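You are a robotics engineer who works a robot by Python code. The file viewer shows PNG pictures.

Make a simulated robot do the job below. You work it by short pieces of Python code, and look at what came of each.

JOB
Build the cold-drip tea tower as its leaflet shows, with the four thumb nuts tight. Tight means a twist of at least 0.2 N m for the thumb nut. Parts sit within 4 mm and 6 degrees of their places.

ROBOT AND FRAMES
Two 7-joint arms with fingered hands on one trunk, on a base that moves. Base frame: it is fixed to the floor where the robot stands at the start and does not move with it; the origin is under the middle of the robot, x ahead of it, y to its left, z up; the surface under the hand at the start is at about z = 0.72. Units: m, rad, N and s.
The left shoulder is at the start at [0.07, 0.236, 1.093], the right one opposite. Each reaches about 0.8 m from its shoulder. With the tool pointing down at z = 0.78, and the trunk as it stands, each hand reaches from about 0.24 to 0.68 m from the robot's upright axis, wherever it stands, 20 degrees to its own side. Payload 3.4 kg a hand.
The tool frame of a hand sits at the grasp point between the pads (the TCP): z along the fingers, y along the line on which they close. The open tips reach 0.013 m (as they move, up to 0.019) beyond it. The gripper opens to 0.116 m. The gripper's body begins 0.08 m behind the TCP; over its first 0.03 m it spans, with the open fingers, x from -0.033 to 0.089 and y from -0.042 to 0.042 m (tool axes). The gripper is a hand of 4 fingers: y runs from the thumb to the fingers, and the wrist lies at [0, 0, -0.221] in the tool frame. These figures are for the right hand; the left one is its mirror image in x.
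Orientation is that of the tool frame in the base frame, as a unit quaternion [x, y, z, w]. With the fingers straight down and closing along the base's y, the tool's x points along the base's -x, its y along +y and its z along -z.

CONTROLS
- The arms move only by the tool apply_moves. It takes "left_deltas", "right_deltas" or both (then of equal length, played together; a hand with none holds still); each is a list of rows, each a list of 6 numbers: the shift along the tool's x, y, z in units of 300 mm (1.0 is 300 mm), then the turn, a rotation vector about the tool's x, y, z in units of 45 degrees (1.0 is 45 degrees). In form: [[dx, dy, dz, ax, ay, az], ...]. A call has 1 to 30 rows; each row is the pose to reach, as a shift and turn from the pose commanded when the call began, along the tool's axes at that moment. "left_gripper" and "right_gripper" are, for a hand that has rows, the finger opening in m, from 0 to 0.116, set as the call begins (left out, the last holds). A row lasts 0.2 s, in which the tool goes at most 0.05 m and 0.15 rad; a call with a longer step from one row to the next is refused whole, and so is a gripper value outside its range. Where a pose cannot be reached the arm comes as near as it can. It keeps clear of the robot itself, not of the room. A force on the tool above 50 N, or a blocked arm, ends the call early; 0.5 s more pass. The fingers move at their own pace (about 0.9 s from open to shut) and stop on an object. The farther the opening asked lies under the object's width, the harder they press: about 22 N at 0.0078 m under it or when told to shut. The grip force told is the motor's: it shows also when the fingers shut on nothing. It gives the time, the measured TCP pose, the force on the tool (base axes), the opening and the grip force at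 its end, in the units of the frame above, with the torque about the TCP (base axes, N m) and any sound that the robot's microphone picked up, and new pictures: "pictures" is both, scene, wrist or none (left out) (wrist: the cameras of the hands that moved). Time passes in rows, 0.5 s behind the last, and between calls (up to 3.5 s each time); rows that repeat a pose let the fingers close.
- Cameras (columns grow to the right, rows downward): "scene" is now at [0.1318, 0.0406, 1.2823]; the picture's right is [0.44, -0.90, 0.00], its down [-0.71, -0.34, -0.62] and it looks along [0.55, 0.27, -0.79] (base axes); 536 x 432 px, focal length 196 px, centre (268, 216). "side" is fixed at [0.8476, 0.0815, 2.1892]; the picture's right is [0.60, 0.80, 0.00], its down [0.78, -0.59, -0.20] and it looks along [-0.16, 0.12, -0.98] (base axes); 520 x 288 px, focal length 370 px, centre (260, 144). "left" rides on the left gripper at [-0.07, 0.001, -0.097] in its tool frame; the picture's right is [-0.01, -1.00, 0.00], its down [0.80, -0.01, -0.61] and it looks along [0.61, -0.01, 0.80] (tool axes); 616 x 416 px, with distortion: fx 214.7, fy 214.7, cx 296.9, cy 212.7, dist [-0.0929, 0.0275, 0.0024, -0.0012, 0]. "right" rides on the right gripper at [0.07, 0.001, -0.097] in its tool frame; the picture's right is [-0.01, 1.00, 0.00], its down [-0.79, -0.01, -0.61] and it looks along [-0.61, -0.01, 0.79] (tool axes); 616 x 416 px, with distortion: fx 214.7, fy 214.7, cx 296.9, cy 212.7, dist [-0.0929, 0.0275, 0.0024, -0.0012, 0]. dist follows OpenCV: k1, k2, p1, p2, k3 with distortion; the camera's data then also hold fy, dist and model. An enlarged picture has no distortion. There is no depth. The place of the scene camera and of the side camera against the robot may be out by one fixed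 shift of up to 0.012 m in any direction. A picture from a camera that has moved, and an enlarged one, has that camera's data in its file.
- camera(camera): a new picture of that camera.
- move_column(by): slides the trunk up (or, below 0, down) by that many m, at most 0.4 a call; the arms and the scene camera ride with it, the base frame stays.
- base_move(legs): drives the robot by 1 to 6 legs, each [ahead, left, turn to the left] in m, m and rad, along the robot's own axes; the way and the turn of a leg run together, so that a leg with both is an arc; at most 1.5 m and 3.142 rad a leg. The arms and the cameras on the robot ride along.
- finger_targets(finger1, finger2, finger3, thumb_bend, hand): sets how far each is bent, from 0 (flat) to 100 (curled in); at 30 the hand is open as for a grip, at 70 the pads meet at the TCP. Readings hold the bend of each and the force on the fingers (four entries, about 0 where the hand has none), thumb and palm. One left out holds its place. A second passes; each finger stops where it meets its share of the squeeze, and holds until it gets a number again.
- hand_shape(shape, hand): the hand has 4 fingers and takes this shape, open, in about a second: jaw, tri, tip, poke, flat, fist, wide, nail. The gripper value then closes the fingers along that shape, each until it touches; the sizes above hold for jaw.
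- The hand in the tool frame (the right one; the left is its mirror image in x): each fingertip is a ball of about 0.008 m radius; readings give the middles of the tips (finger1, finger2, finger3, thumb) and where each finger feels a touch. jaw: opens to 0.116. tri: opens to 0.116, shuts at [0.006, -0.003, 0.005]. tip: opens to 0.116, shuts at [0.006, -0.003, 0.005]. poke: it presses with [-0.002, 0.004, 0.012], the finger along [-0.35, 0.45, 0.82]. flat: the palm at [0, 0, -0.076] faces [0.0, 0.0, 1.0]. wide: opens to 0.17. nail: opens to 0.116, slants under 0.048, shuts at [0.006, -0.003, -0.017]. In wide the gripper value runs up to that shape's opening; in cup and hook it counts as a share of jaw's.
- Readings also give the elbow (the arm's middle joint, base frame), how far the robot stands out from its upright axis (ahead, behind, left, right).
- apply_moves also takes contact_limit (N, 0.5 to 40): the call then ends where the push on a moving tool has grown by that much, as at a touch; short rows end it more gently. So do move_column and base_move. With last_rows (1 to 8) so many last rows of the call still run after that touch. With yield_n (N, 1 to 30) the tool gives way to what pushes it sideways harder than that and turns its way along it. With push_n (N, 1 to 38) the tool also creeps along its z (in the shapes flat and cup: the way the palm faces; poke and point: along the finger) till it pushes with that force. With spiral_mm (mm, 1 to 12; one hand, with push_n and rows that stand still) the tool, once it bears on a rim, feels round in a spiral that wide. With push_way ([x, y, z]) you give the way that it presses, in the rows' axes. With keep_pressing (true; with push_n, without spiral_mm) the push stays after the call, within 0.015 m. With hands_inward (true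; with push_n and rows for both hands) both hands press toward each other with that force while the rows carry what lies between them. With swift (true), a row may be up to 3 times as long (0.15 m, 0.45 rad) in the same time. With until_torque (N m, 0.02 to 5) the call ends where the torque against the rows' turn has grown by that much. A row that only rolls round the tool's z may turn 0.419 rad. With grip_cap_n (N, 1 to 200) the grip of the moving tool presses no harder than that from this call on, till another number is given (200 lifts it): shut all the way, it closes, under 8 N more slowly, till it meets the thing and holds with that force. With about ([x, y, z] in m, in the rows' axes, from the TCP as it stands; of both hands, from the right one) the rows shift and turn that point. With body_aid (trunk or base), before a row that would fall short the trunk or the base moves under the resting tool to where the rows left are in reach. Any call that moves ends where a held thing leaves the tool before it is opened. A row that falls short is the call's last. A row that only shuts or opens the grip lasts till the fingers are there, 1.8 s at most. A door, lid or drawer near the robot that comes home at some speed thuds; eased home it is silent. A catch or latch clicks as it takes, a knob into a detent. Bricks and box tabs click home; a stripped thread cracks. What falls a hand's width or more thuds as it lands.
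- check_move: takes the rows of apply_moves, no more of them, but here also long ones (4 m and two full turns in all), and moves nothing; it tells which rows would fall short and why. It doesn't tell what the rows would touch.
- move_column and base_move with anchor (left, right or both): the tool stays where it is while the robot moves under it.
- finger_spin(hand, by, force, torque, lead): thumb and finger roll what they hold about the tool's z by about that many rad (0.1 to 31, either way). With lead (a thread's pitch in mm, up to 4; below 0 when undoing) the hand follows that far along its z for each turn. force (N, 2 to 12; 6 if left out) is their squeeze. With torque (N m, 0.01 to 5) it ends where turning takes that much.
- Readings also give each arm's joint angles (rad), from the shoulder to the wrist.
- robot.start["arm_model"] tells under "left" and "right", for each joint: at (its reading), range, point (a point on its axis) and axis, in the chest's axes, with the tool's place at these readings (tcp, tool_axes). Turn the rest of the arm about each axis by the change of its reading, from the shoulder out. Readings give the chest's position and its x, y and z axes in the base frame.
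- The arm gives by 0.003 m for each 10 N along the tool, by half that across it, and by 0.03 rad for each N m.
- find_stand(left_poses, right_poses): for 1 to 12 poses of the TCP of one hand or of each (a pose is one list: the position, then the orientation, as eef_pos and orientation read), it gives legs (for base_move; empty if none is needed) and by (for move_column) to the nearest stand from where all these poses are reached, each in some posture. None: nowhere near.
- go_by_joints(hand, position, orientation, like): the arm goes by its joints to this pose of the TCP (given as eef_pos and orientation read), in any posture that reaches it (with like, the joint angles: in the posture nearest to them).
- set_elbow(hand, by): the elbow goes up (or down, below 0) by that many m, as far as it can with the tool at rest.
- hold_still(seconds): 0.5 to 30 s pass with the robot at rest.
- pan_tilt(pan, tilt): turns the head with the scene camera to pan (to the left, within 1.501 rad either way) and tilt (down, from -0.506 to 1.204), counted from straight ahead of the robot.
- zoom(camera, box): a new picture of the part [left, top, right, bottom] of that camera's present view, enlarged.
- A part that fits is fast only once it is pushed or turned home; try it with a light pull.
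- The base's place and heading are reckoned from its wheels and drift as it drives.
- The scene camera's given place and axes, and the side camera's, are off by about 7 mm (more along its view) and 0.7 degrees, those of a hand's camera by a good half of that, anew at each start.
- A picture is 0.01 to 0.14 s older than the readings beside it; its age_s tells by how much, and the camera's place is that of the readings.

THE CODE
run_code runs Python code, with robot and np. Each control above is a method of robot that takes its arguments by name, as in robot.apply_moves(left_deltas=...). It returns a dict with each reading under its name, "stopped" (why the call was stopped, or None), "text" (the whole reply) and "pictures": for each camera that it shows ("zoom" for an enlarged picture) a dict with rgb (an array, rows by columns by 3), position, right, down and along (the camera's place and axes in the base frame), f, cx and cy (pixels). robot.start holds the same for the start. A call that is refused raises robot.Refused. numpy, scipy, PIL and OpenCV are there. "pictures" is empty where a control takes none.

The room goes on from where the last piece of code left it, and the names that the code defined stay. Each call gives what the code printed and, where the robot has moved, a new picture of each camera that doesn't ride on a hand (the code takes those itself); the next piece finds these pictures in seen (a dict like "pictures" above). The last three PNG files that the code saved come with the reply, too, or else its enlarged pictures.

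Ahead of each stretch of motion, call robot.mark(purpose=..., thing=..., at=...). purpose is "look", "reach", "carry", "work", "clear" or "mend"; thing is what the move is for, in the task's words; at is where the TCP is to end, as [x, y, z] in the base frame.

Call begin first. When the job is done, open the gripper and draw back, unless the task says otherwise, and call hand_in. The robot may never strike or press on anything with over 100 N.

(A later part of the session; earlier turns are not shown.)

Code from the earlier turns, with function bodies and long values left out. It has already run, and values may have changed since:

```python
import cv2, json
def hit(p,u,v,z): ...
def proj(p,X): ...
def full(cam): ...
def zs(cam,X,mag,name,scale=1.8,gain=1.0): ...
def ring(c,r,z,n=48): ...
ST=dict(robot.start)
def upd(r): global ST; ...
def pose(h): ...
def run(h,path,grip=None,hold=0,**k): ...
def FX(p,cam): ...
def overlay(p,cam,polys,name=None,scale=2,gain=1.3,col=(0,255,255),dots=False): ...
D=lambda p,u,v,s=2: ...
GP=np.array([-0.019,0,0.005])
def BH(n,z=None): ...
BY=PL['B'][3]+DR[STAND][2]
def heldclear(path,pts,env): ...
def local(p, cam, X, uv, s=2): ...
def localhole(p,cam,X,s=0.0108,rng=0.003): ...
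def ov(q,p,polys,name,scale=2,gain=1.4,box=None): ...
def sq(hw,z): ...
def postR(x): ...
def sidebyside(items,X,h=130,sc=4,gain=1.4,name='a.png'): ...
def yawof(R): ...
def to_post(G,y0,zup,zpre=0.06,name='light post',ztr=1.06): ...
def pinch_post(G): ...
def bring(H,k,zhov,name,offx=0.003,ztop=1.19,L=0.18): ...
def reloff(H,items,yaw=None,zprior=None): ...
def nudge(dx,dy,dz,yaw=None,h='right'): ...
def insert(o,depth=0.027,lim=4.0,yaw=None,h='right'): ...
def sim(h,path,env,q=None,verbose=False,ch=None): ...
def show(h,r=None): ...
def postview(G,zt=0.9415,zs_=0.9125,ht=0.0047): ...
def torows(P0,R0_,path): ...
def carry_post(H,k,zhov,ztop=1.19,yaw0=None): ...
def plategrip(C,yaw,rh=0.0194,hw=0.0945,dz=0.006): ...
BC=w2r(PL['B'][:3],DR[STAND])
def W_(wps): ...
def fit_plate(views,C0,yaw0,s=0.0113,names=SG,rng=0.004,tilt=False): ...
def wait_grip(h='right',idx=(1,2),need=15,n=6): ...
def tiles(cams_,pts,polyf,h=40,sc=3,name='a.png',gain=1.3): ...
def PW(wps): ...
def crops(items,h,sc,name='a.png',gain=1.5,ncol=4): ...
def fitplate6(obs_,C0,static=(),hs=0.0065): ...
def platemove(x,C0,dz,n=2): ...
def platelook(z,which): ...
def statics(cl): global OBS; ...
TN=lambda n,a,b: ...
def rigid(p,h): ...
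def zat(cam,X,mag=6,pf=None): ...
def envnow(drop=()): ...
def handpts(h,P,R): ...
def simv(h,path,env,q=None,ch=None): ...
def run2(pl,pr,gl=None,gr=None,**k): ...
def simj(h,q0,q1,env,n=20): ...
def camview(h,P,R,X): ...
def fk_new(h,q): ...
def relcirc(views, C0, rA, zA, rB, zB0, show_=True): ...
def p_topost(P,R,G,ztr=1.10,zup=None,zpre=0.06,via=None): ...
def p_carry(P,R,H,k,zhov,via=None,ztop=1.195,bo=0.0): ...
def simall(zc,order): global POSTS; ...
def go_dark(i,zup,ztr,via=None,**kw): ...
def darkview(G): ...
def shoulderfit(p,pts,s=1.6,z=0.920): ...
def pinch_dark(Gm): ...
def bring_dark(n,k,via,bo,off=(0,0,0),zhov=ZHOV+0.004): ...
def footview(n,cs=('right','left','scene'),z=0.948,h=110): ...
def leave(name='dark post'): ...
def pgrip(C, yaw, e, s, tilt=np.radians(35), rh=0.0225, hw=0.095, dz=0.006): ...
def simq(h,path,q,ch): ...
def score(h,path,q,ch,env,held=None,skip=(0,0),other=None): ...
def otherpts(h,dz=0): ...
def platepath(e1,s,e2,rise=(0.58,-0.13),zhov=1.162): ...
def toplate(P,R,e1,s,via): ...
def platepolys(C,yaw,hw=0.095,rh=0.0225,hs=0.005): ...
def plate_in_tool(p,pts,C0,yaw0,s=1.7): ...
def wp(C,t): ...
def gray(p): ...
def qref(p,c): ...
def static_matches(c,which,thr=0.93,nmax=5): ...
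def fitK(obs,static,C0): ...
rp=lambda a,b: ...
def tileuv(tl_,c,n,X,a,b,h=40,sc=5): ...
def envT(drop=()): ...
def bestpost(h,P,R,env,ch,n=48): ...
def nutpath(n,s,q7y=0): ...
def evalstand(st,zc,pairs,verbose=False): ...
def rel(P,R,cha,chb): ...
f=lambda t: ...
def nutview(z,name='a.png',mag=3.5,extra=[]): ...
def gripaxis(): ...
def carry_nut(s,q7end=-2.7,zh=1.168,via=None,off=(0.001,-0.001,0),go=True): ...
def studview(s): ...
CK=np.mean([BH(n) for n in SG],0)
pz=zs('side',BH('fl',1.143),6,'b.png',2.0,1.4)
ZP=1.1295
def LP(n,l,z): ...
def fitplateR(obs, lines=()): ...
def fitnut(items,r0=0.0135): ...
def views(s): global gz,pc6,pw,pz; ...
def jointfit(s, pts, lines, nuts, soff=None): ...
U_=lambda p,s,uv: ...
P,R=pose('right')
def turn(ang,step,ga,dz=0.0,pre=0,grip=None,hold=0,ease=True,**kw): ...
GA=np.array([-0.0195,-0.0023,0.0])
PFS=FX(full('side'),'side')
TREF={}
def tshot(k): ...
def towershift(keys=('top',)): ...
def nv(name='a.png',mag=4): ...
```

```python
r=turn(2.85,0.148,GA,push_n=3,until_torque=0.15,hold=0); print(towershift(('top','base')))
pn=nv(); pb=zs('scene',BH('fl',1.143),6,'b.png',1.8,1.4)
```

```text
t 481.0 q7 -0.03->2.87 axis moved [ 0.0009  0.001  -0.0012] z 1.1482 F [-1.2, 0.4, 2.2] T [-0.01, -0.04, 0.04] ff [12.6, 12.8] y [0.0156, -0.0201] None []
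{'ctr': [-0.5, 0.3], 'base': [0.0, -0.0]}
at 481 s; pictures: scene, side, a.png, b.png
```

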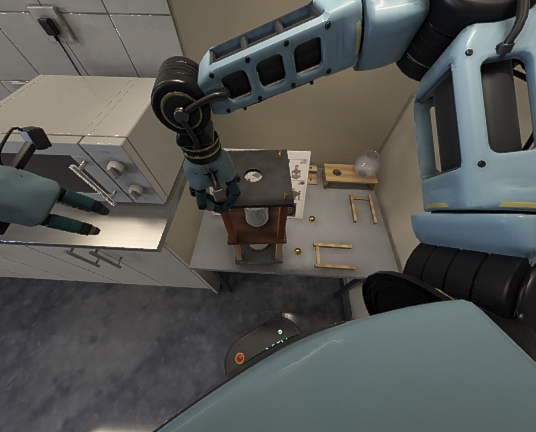

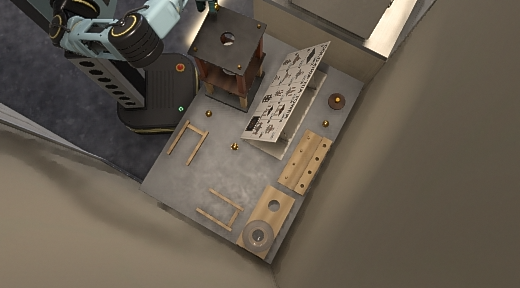

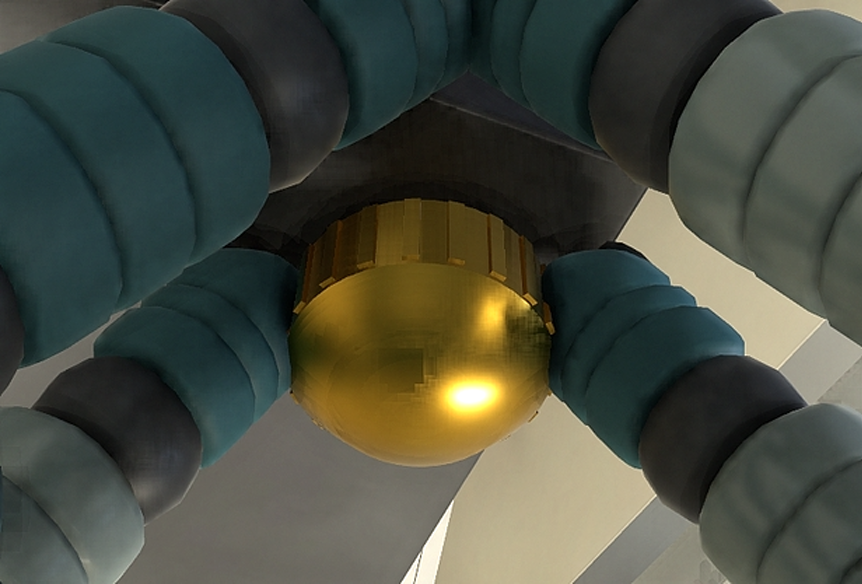

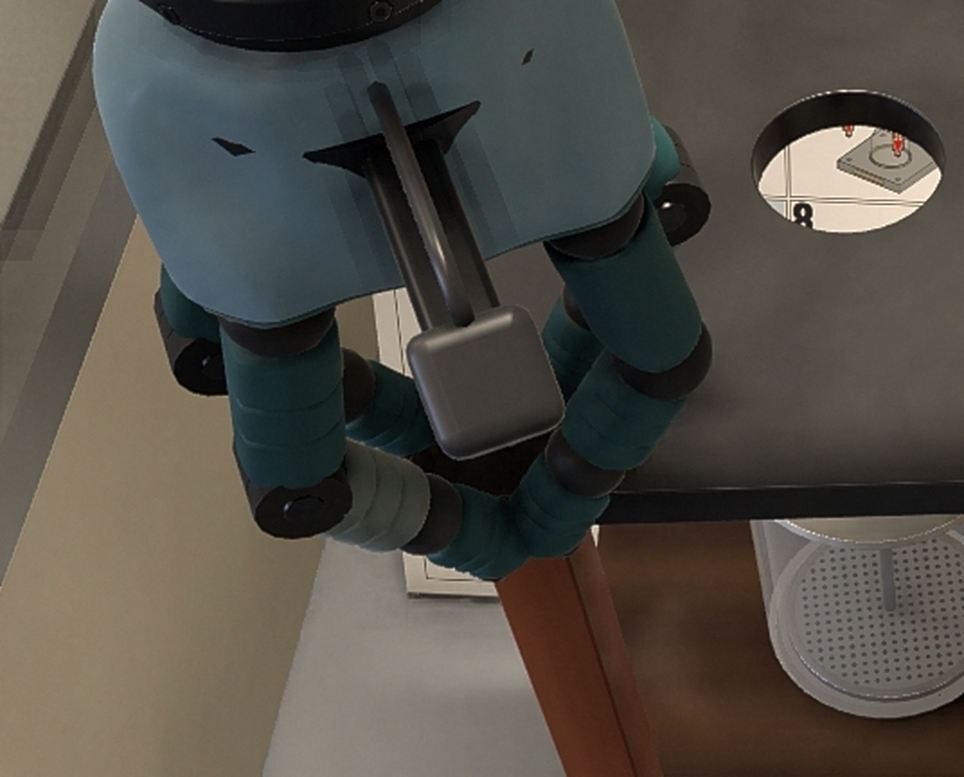

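```python
G0=np.array([-0.019,0.0,0.0])
def windback(shift=(0,0,0),q7to=-2.75,step=0.40,op=0.040):
    ang=q7to-ST['right_joint angles'][6]; n=int(np.ceil(abs(ang)/step)); sp=np.r_[0.3,0.7,np.ones(n-2),0.7,0.3]; t=np.cumsum(sp)/sp.sum(); s=np.array(shift)/0.3
    rows=[[0.0]*6]+[[float(x_) for x_ in np.r_[s*min(1,(i+1)/2),0,0,ang*k/(np.pi/4)]] for i,k in enumerate(t)]
    P,R=pose('right'); upd(robot.apply_moves(right_deltas=rows,right_gripper=op,about=[float(x_) for x_ in G0],swift=True)); P2,R2=pose('right')
    print('t %.1f back q7 %.2f axis moved'%(ST['clock'],ST['right_joint angles'][6]),(P2+R2@G0-P-R@G0).round(4),'z %.4f'%P2[2],'F',ST['right_wrist_force'],'ff',ST['right_finger forces'],ST['stopped'],np.round(ST['right_joint angles'],2))
windback(shift=(-0.0005,-0.0023,-0.002))
def nutcheck(name='a.png'):
    P,R=pose('right'); X=P+R@np.array([-0.019,0,0.001]); p=zat('right',X,4); overlay(p,'right',[ring(X,0.0135,X[2],40)],name,1.4,1.3,dots=True); return p
pn=nutcheck(); print(towershift(('top','base')))
```

```text
t 485.8 back q7 -2.64 axis moved [ 0.0023 -0.0006  0.0008] z 1.1490 F [-0.1, -0.1, 0.6] ff [0.0, 0.0, 0.0, 0.0, 0.0, 0.0] None [ 1.79  0.55 -1.59  1.87 -1.37  1.61 -2.64]
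{'ctr': [0.4, -0.3], 'base': [0.0, -0.0]}
at 486 s; pictures: scene, side, a.png
```

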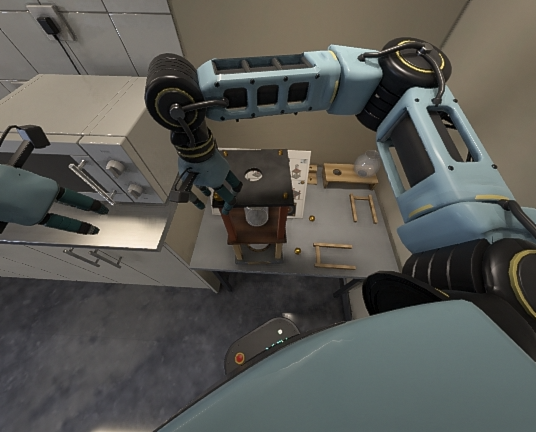

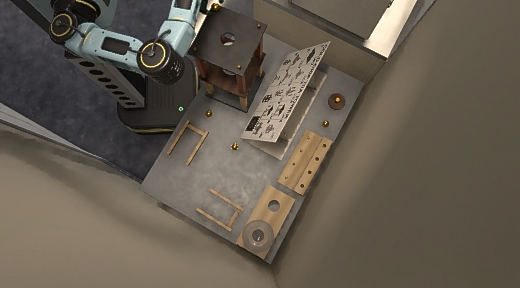

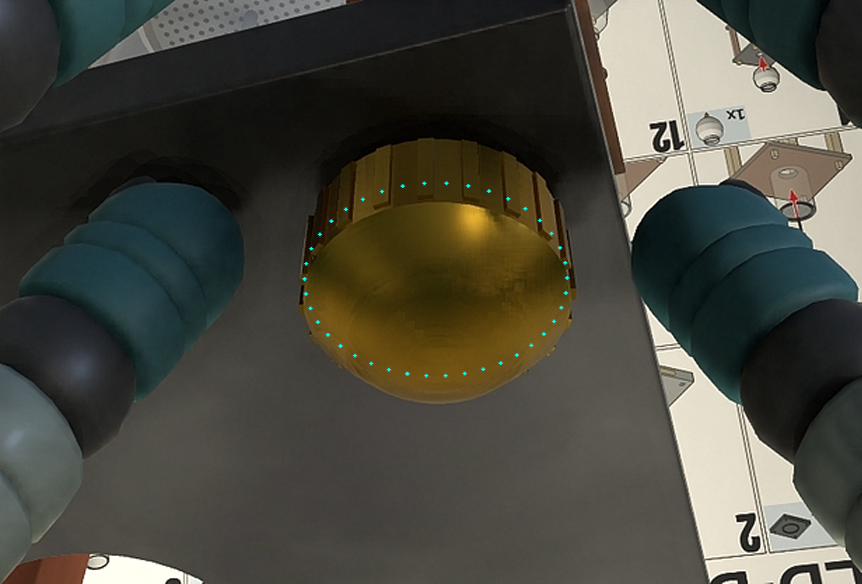

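```python
r=turn(3.95,0.148,G0,pre=2,grip=0.0,push_n=2,until_torque=0.15)
if not ST['stopped']: r=turn(min(1.45,2.75-ST['right_joint angles'][6]),0.148,G0,push_n=2,until_torque=0.15)
print(towershift(('top','base'))); pn=nutcheck()
```

```text
t 497.1 q7 -2.64->1.19 axis moved [-0.0001 -0.0004 -0.0007] z 1.1484 F [0.5, -0.3, 1.7] T [0.0, 0.09, 0.05] ff [12.1, 11.9] y [0.019, -0.0171] None []
t 499.9 q7 1.19->2.71 axis moved [-0.0002 -0.0009 -0.001 ] z 1.1473 F [-0.6, -0.4, 2.6] T [0.0, 0.01, -0.02] ff [12.1, 11.9] y [0.019, -0.0171] None []
{'ctr': [-0.0, 1.9], 'base': [0.0, 0.0]}
at 500 s; pictures: scene, side, a.png
```

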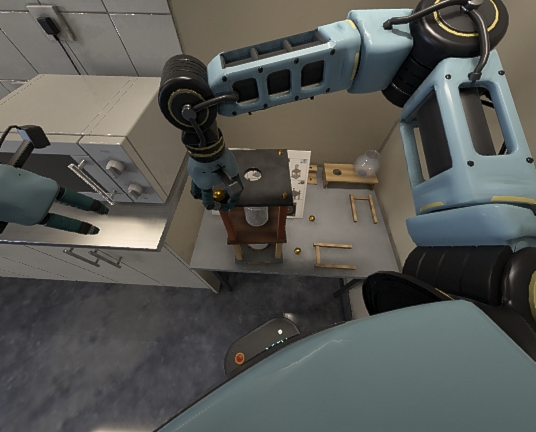

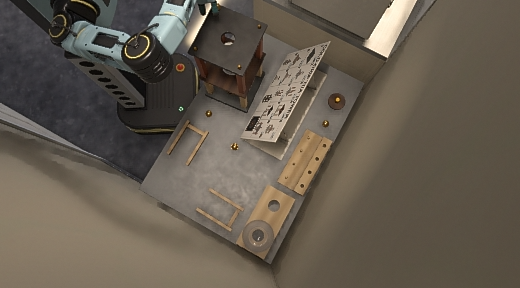

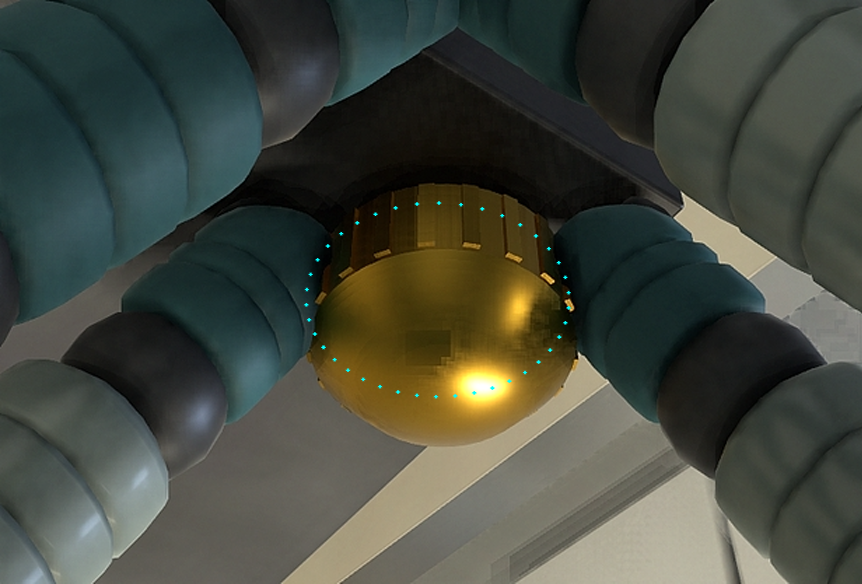

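```python
pz0=pz
pz=zat('side',BH('fl',1.143),6); gz=crops([(pz0,'side',BH('fl',1.145)),(pz,'side',BH('fl',1.145))],45,6,name='b.png',gain=1.5,ncol=2)
pb=zs('scene',BH('fl',1.143),6,'a.png',1.8,1.6); print(ST.get('right_touch'),ST['right_fingertips'])
pc6=zat('right',BH('fl',1.146),5); overlay(pc6,'right',[],'c.png',1.6,1.6)
```

```text
[None, [-0.0201, 0.0136, 0.0037], [-0.0198, -0.0121, 0.0043], None] [[0.0183, 0.0073, 0.0037], [-0.0195, 0.019, 0.004], [-0.0195, -0.0171, 0.0042], [0.0181, -0.0034, 0.0047]]
at 500 s; pictures: b.png, a.png, c.png
```

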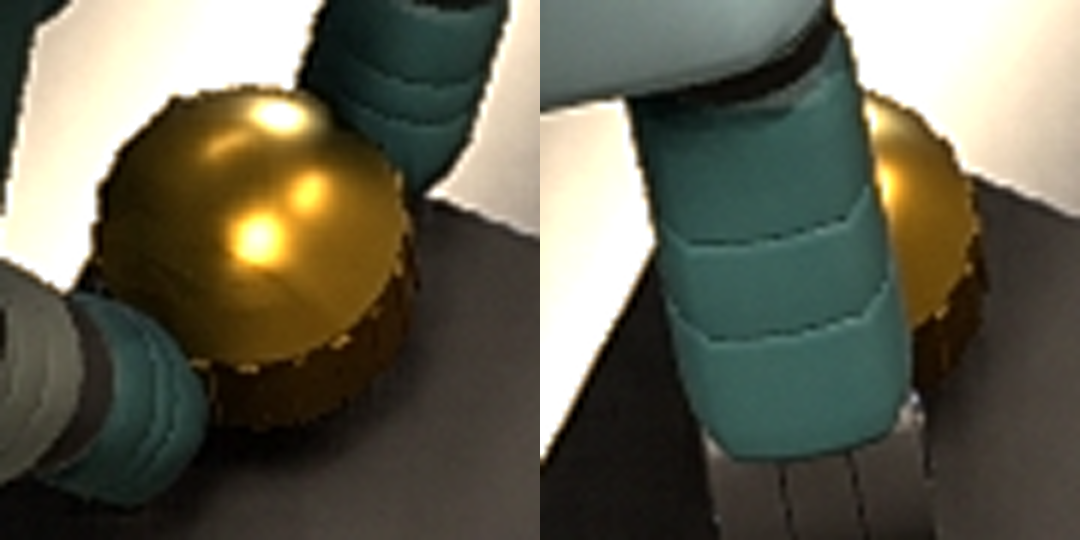

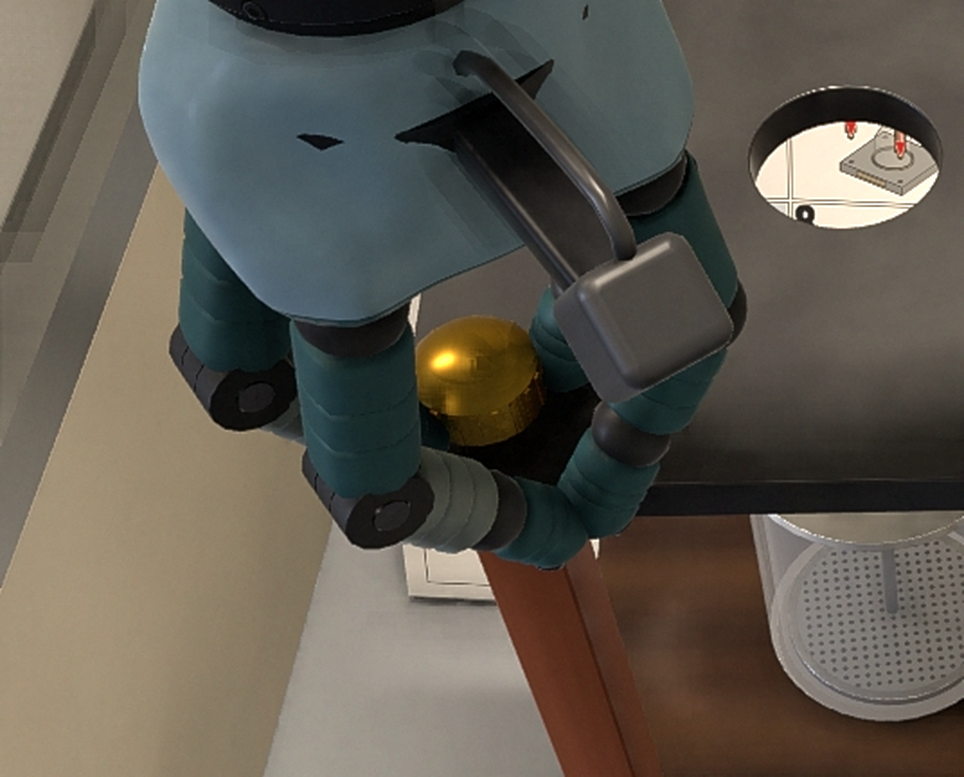

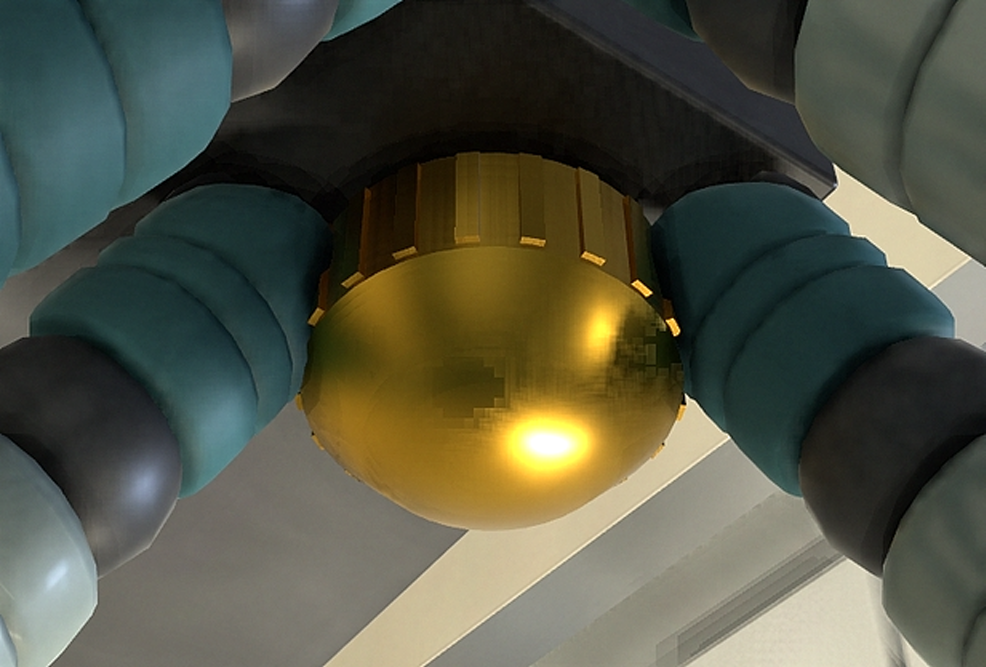

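```python
windback(shift=(0,0,-0.0045),q7to=-2.75)
def nutcheck(name='a.png',z=0.0015):
    P,R=pose('right'); X=P+R@np.array([-0.019,0,z]); p=zat('right',X,4); overlay(p,'right',[ring(X,0.0135,X[2],40)],name,1.4,1.4,dots=True); return p
pn=nutcheck(); print(towershift(('top','base')))
pz=zat('side',BH('fl',1.143),6); gz=crops([(pz0,'side',BH('fl',1.145)),(pz,'side',BH('fl',1.145))],45,6,name='b.png',gain=1.5,ncol=2)
```

```text
t 504.4 back q7 -2.69 axis moved [-0.0011  0.001   0.0039] z 1.1511 F [-0.6, 0.0, -0.2] ff [0.0, 0.0, 0.0, 0.0, 0.1, 0.1] None [ 1.7   0.55 -1.5   1.88 -1.43  1.67 -2.69]
{'ctr': [0.2, 0.5], 'base': [0.0, 0.0]}
at 504 s; pictures: scene, side, a.png, b.png
```

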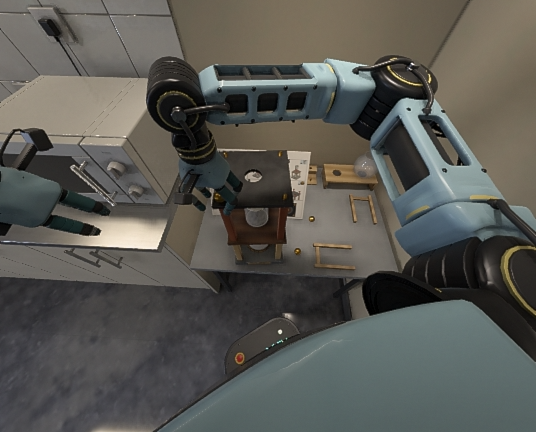

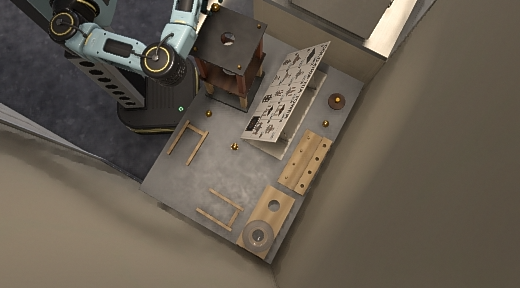

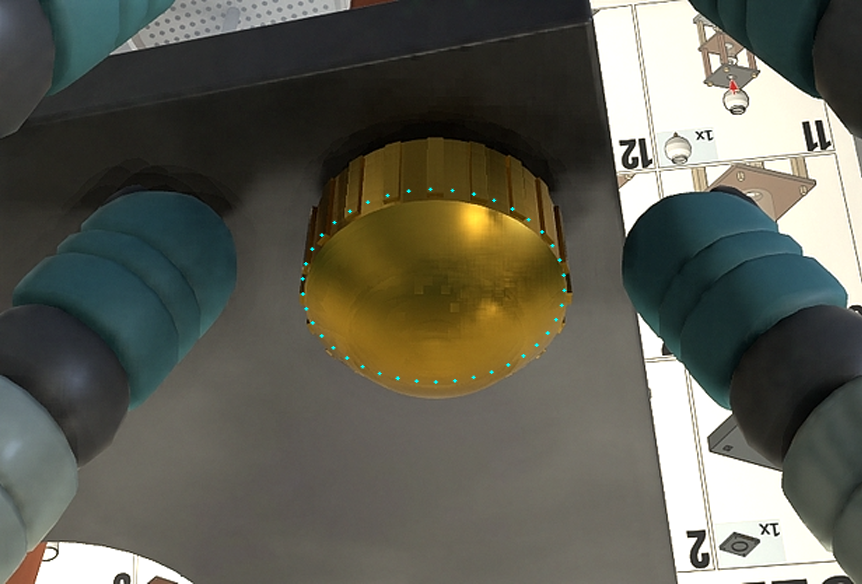

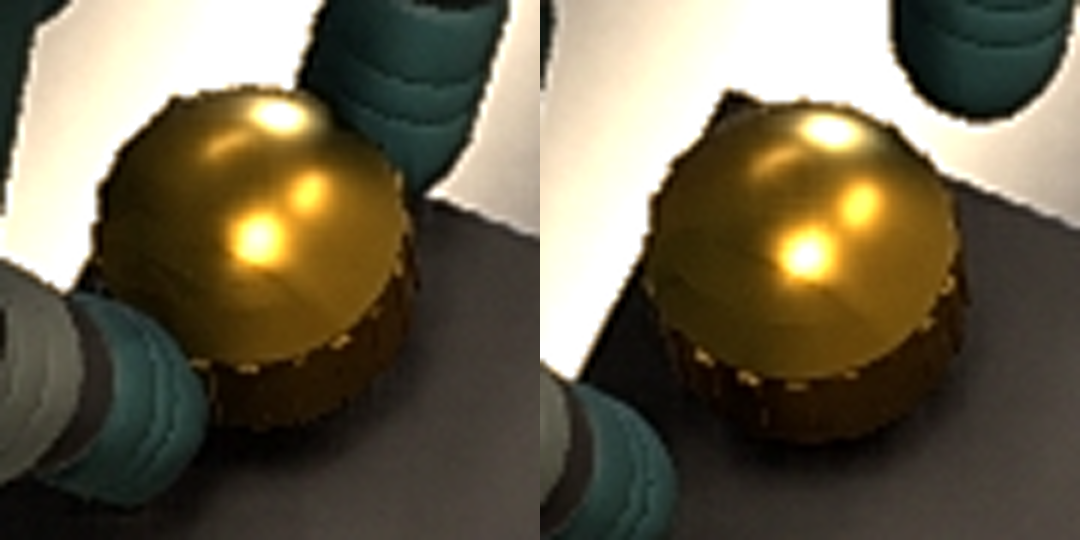

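```python
PITCHN=0.00125
def stroke(ang=5.4,**kw):
    ang=min(ang,2.8-ST['right_joint angles'][6])
    return turn(ang,0.2001,G0,dz=PITCHN*ang/(2*np.pi),pre=2,grip=0.0,swift=True,until_torque=0.15,**kw)
r=stroke(); print(towershift(('top','base'))); pn=nutcheck()
```

```text
t 515.9 q7 -2.69->2.65 axis moved [ 0.0003  0.0004 -0.0015] z 1.1496 F [0.6, -0.6, -1.3] T [0.01, 0.05, 0.05] ff [12.3, 12.7] y [0.0185, -0.0177] None []
{'ctr': [-0.6, 1.1], 'base': [0.0, 0.0]}
at 518 s; pictures: scene, side, a.png
```

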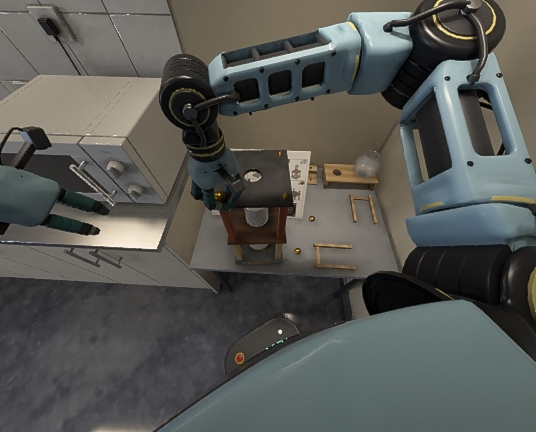

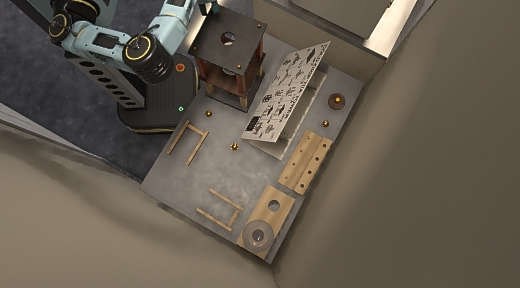

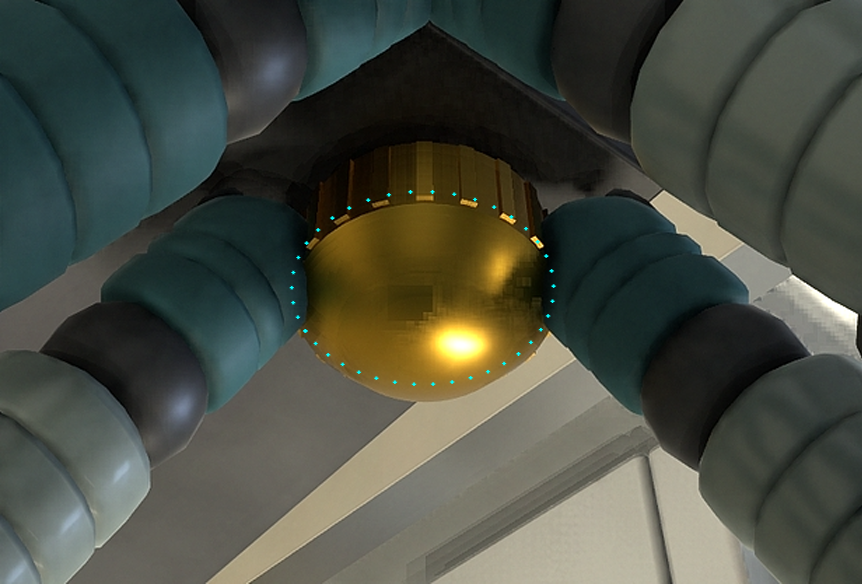

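```python
def rundown(nmax,dz=0.0):
    for i in range(nmax):
        windback(shift=(0,0,dz))
        if ST['stopped'] or max(ST['right_finger forces'])>1.5: print('windback issue'); return False
        stroke(); ts=towershift(); print('   tower',ts)
        if ST['stopped']: return True
        if np.linalg.norm(ST['right_wrist_force'][:2])>3.5 or abs(ST['right_wrist_force'][2])>4 or any(np.linalg.norm(v)>3.5 for v in ts.values()) or abs(ST['right_ft_torque'][2])>0.13: print('check'); return False
done=rundown(4); pn=nutcheck()
pz=zat('side',BH('fl',1.143),6); gz=crops([(pz0,'side',BH('fl',1.145)),(pz,'side',BH('fl',1.145))],45,6,name='b.png',gain=1.5,ncol=2)
```

```text
t 524.6 back q7 -2.69 axis moved [0.0006 0.0008 0.    ] z 1.1495 F [-0.3, -0.6, -0.9] ff [0.0, 0.0, 0.1, 0.0, 0.0, 0.1] None [ 1.7   0.55 -1.5   1.87 -1.43  1.68 -2.69]
t 533.1 q7 -2.69->2.66 axis moved [-0.0008 -0.0016 -0.0014] z 1.1482 F [1.1, -0.3, -0.2] T [-0.01, 0.03, -0.02] ff [12.4, 12.8] y [0.0189, -0.0184] None []
   tower {'ctr': [-1.0, 1.4]}
t 537.8 back q7 -2.70 axis moved [0.0005 0.0005 0.0007] z 1.1488 F [0.1, 0.1, 0.0] ff [0.1, 0.0, 0.1, 0.0, 0.1, 0.0] None [ 1.71  0.55 -1.51  1.88 -1.42  1.67 -2.7 ]
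t 550.0 q7 -2.70->2.65 axis moved [-0.0014 -0.0013  0.0003] z 1.1492 F [-3.5, -3.3, 2.6] T [0.05, 0.02, 0.09] ff [4.4, 0.1] y [0.009, -0.0072] None []
   tower {}
check
at 550 s; pictures: scene, side, a.png, b.png
```

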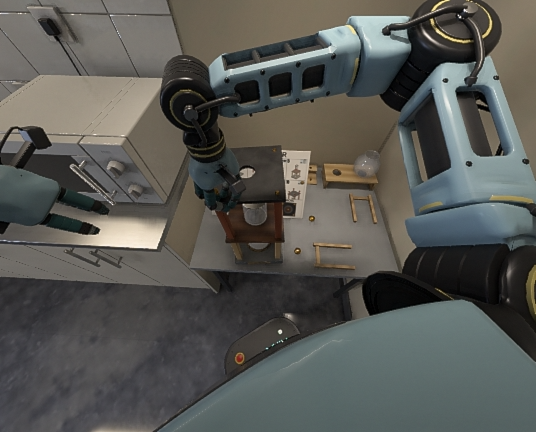

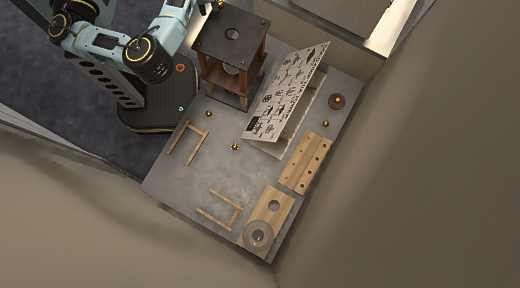

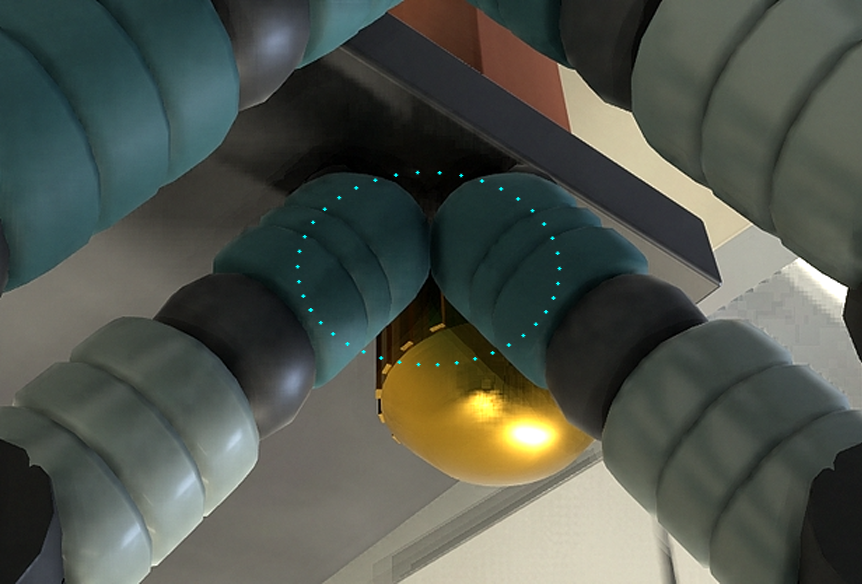

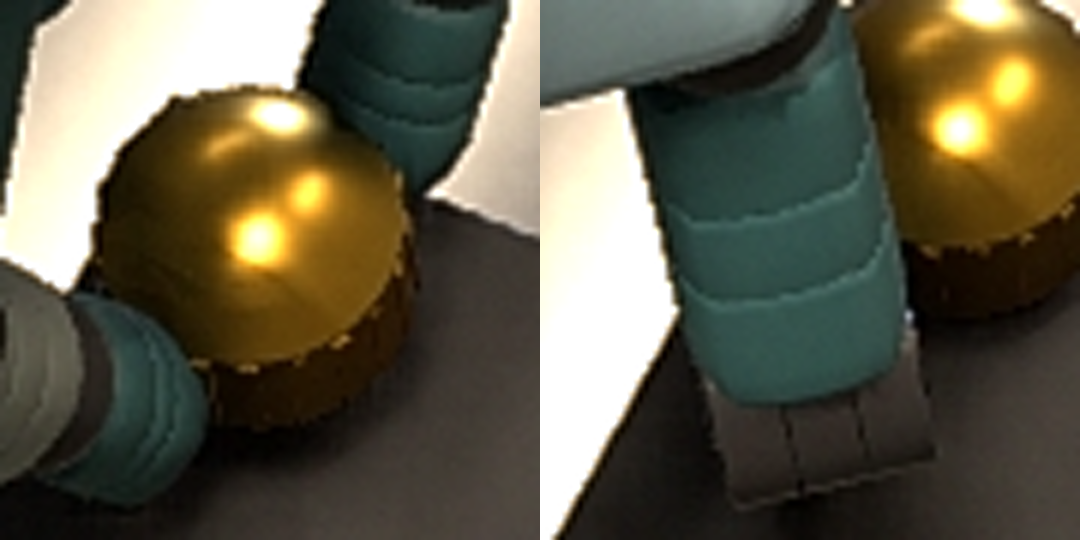

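```python
print(ST['text'][ST['text'].find('right_eef_pos'):])
pzz=zs('side',np.r_[BC[:2],0.95],3.2,'a.png',2.0,1.4)
pss=zs('scene',np.r_[BC[:2],0.93],3.0,'b.png',1.9,1.4)
pll=zat('left',np.r_[BC[:2],0.82],2.2); overlay(pll,'left',[],'c.png',1.6,1.4)
print(towershift(('base',)))
```

```text
right_eef_pos: [0.235, 0.3432, 1.1492]
right_orientation: [-0.556, 0.831, -0.003, 0.004]
right_wrist_force: [-3.5, -3.3, 2.6]
right_ft_torque: [0.05, 0.02, 0.09]
right_finger_gap: 0.0
right_grip_force: 0.1
right_shape: tip
right_bend: [70.0, 70.0, 70.0, 70.0]
right_finger forces: [0.0, 4.4, 0.1, 0.1, 0.1, 0.1]
right_fingertips: [[0.02, 0.0072, 0.0051], [-0.0189, 0.009, 0.0049], [-0.0194, -0.0072, 0.0051], [0.018, -0.0059, 0.0058]]
right_touch: [-, [-0.0242, 0.0096, 0.0032], -, -]
right_joint angles: [1.988, 0.588, -1.803, 1.925, -1.251, 1.468, 2.649]
right_elbow: [0.4056, 0.0895, 1.3927]
right joints allow a turn about the tool's z of: [0.349, -5.585]
trunk travel left (down, up): [-0.809, 0.131]
robot x, y, heading: [-0.0631, 0.0492, 0.981]
stands out: [0.496, 0.263, 0.507, 0.429]
chest position: [-0.0626, 0.05, 1.3021]
chest axes: [[0.5572, 0.8303, -0.0013], [-0.8304, 0.5572, -0.0004], [0.0004, 0.0014, 1.0]]
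head pan, tilt: [-0.499, 0.998]
{'base': [0.1, 0.0]}
at 550 s; pictures: a.png, b.png, c.png
```

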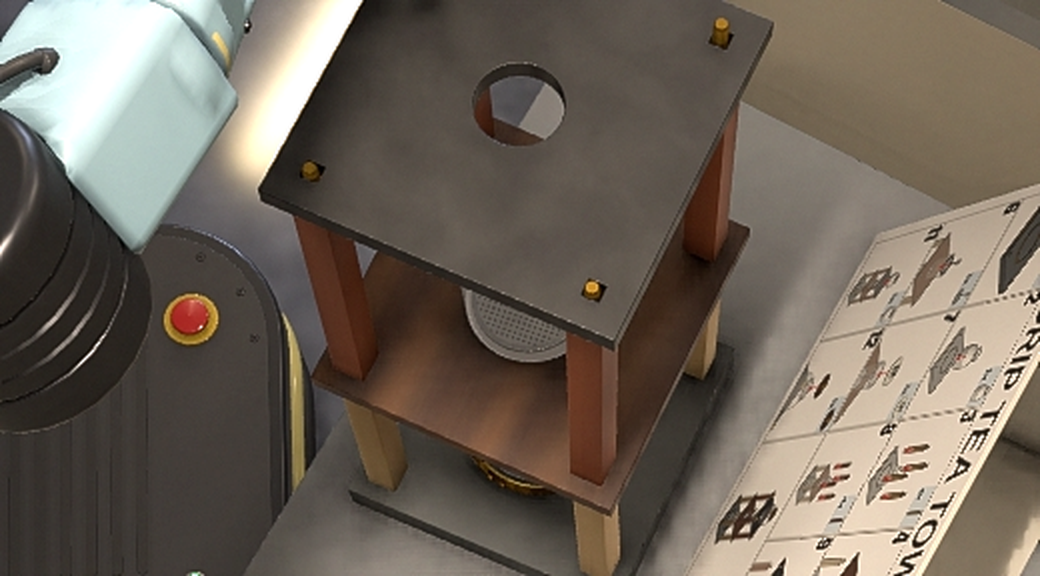

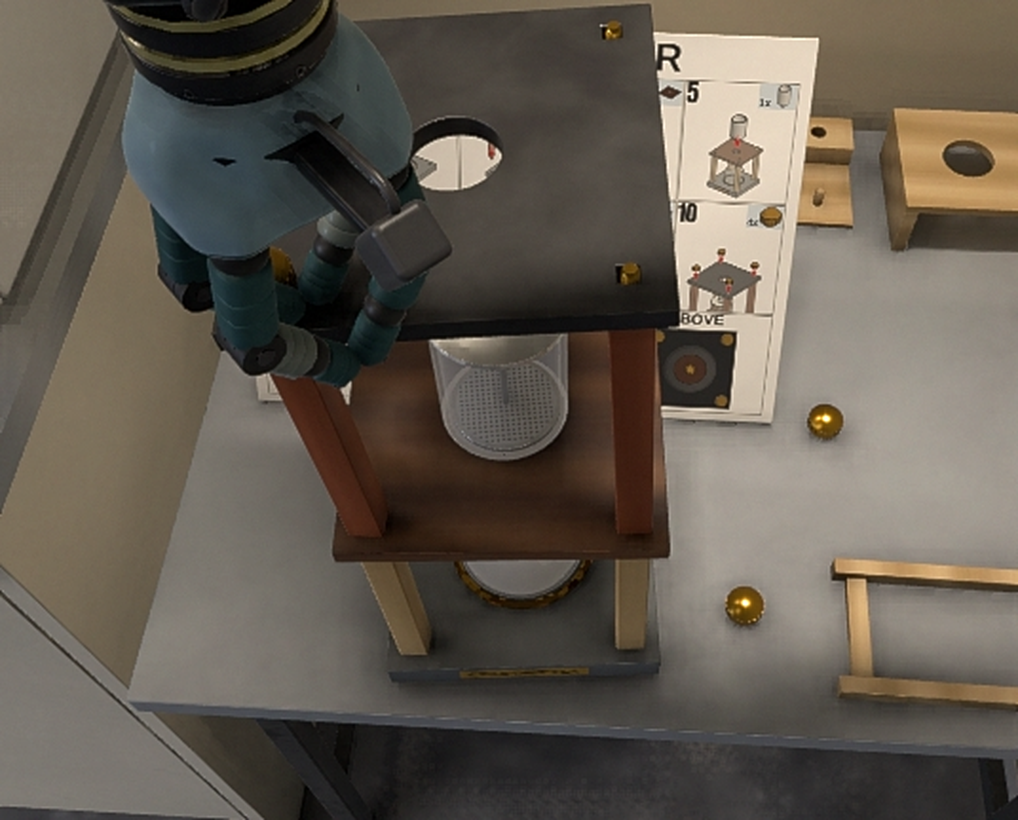

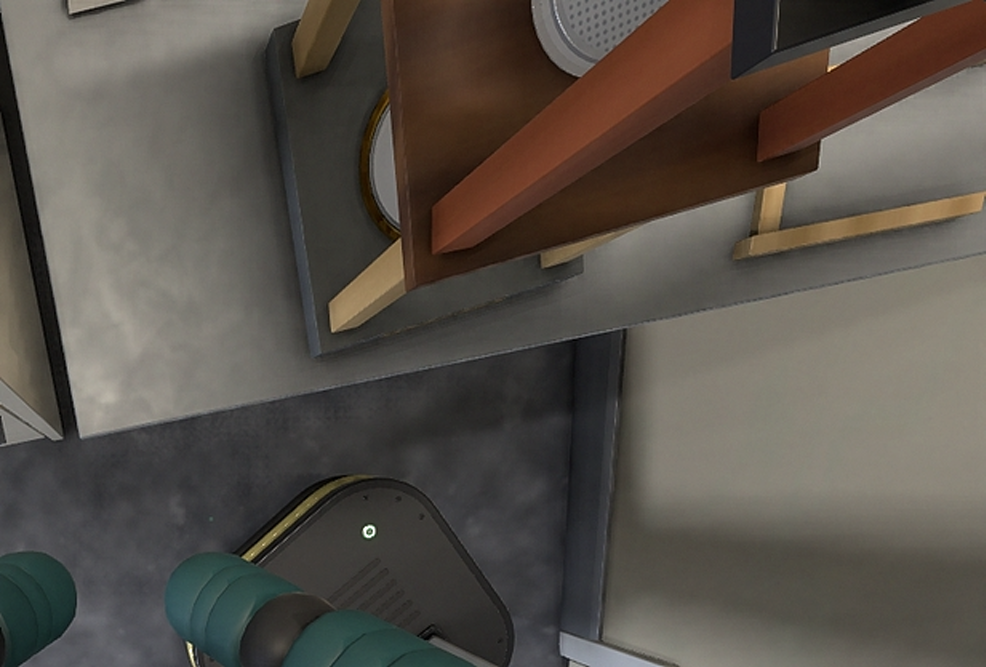

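```python
P,R=pose('right'); d=np.array([-0.003,-0.023,0.0005])
robot.mark(purpose='mend',thing='thumb nut',at=[float(x_) for x_ in P+d])
r=run('right',[(P+d*t,R) for t in np.linspace(0,1,15)[1:]]); show('right'); print(ST.get('right_touch')); print(towershift(('top','base')))
pzz=zs('side',np.r_[BC[:2],1.0],3.2,'a.png',2.0,1.4)
pss=zs('scene',np.r_[BC[:2],0.96],3.0,'b.png',1.9,1.4)
pn=zat('right',pose('right')[0]+R@np.array([-0.03,0,0]),2.5); overlay(pn,'right',[],'c.png',1.5,1.5)
```

```text
right t=553.3 stop: None | P [0.2329 0.3218 1.1492] tb [0.3458 0.1954 1.1492] z [ 0.01  -0.001 -1.   ] yaw 1.179 F [-0.3, 0.2, -0.7] T [-0.02, 0.02, 0.02] gap 0.0 ff [0.0, 0.0, 0.0, 0.0, 0.1, 0.0] q [ 2.02  0.65 -1.82  2.02 -1.24  1.46  2.68] elbow [ 0.4 -0.1  1.4] chestz 1.3016 []
None
{'ctr': [0.2, 1.2], 'base': [0.0, 0.0]}
at 553 s; pictures: scene, side, a.png, b.png, c.png
```

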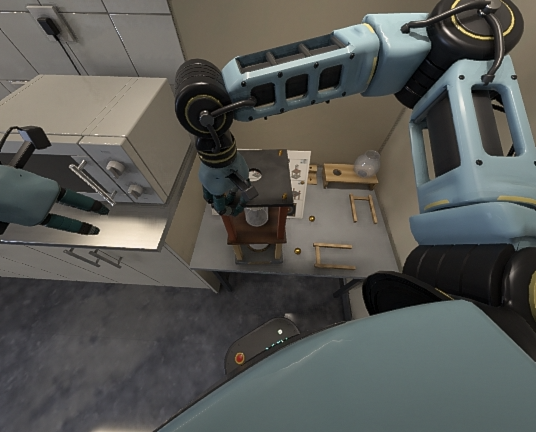

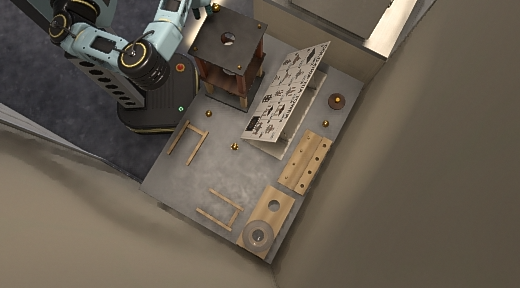

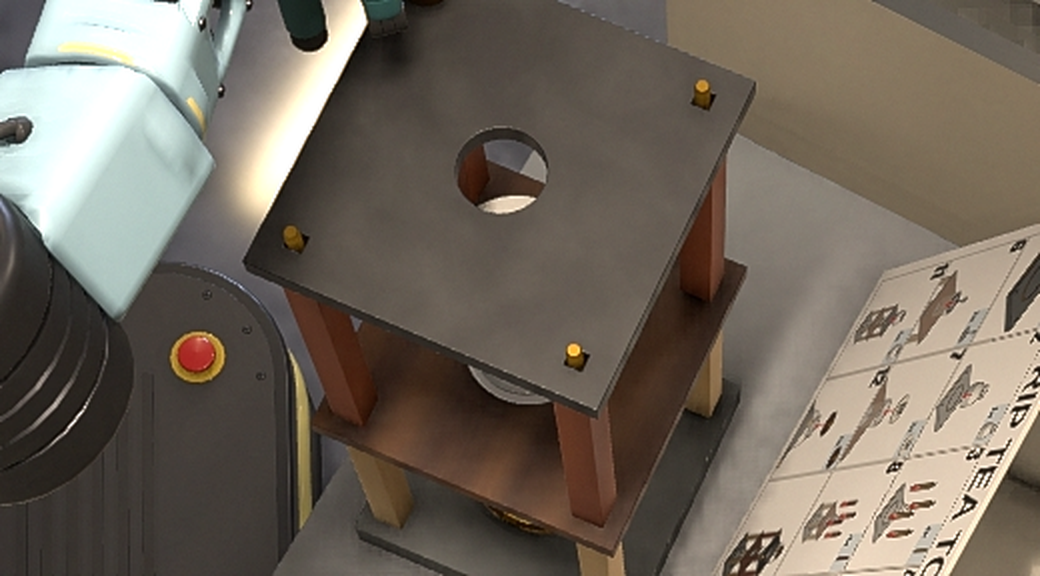

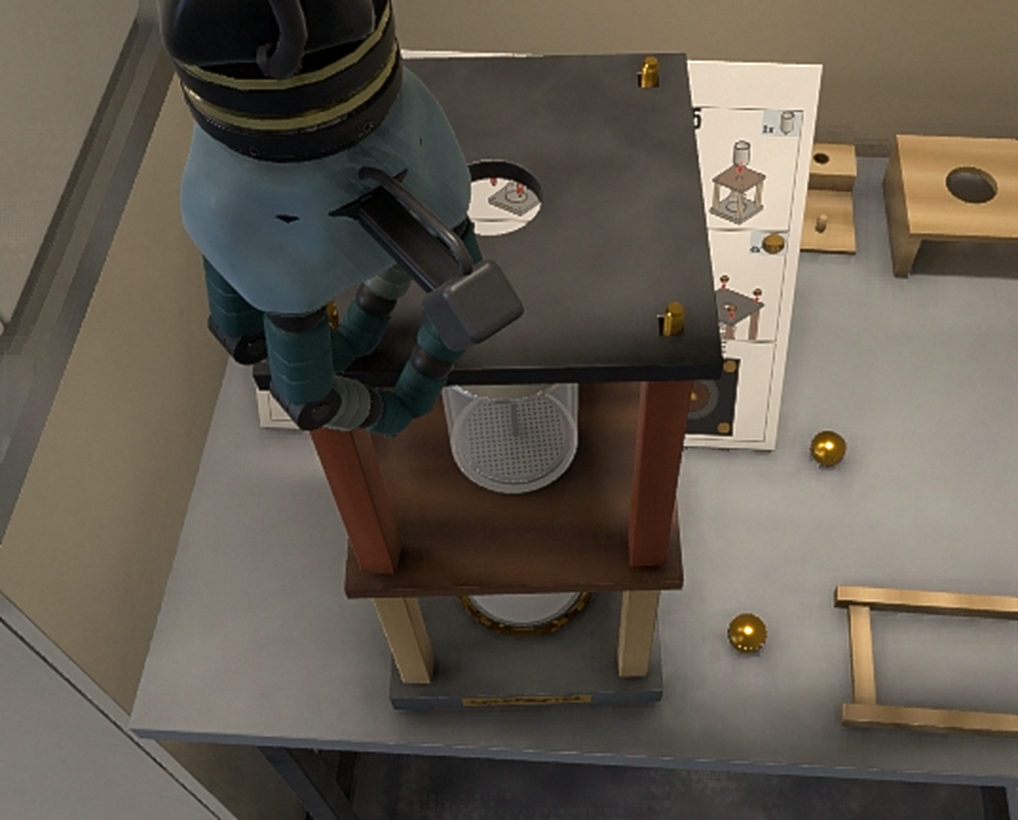

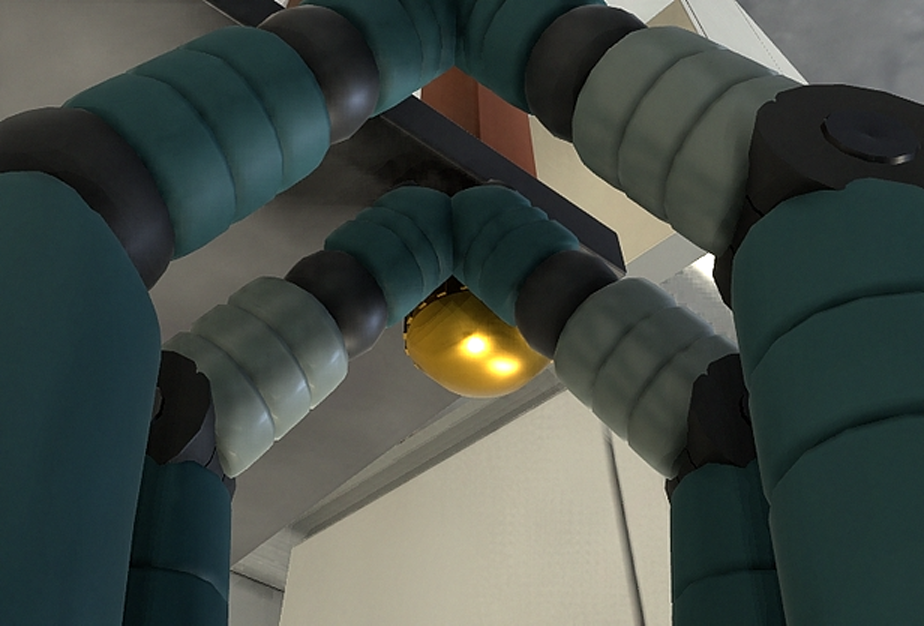

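```python
pz=zat('side',BH('fl',1.143),6); gz=crops([(pz0,'side',BH('fl',1.145)),(pz,'side',BH('fl',1.145))],45,6,name='b.png',gain=1.7,ncol=2)
pb=zs('scene',BH('fl',1.135),6,'a.png',1.8,1.8)
pw=zat('right',BH('fl',1.13),1.0); overlay(pw,'right',platepolys(CK,BY,hw=0.0945),'c.png',1.8,1.5)
```

```text
at 553 s; pictures: b.png, a.png, c.png
```

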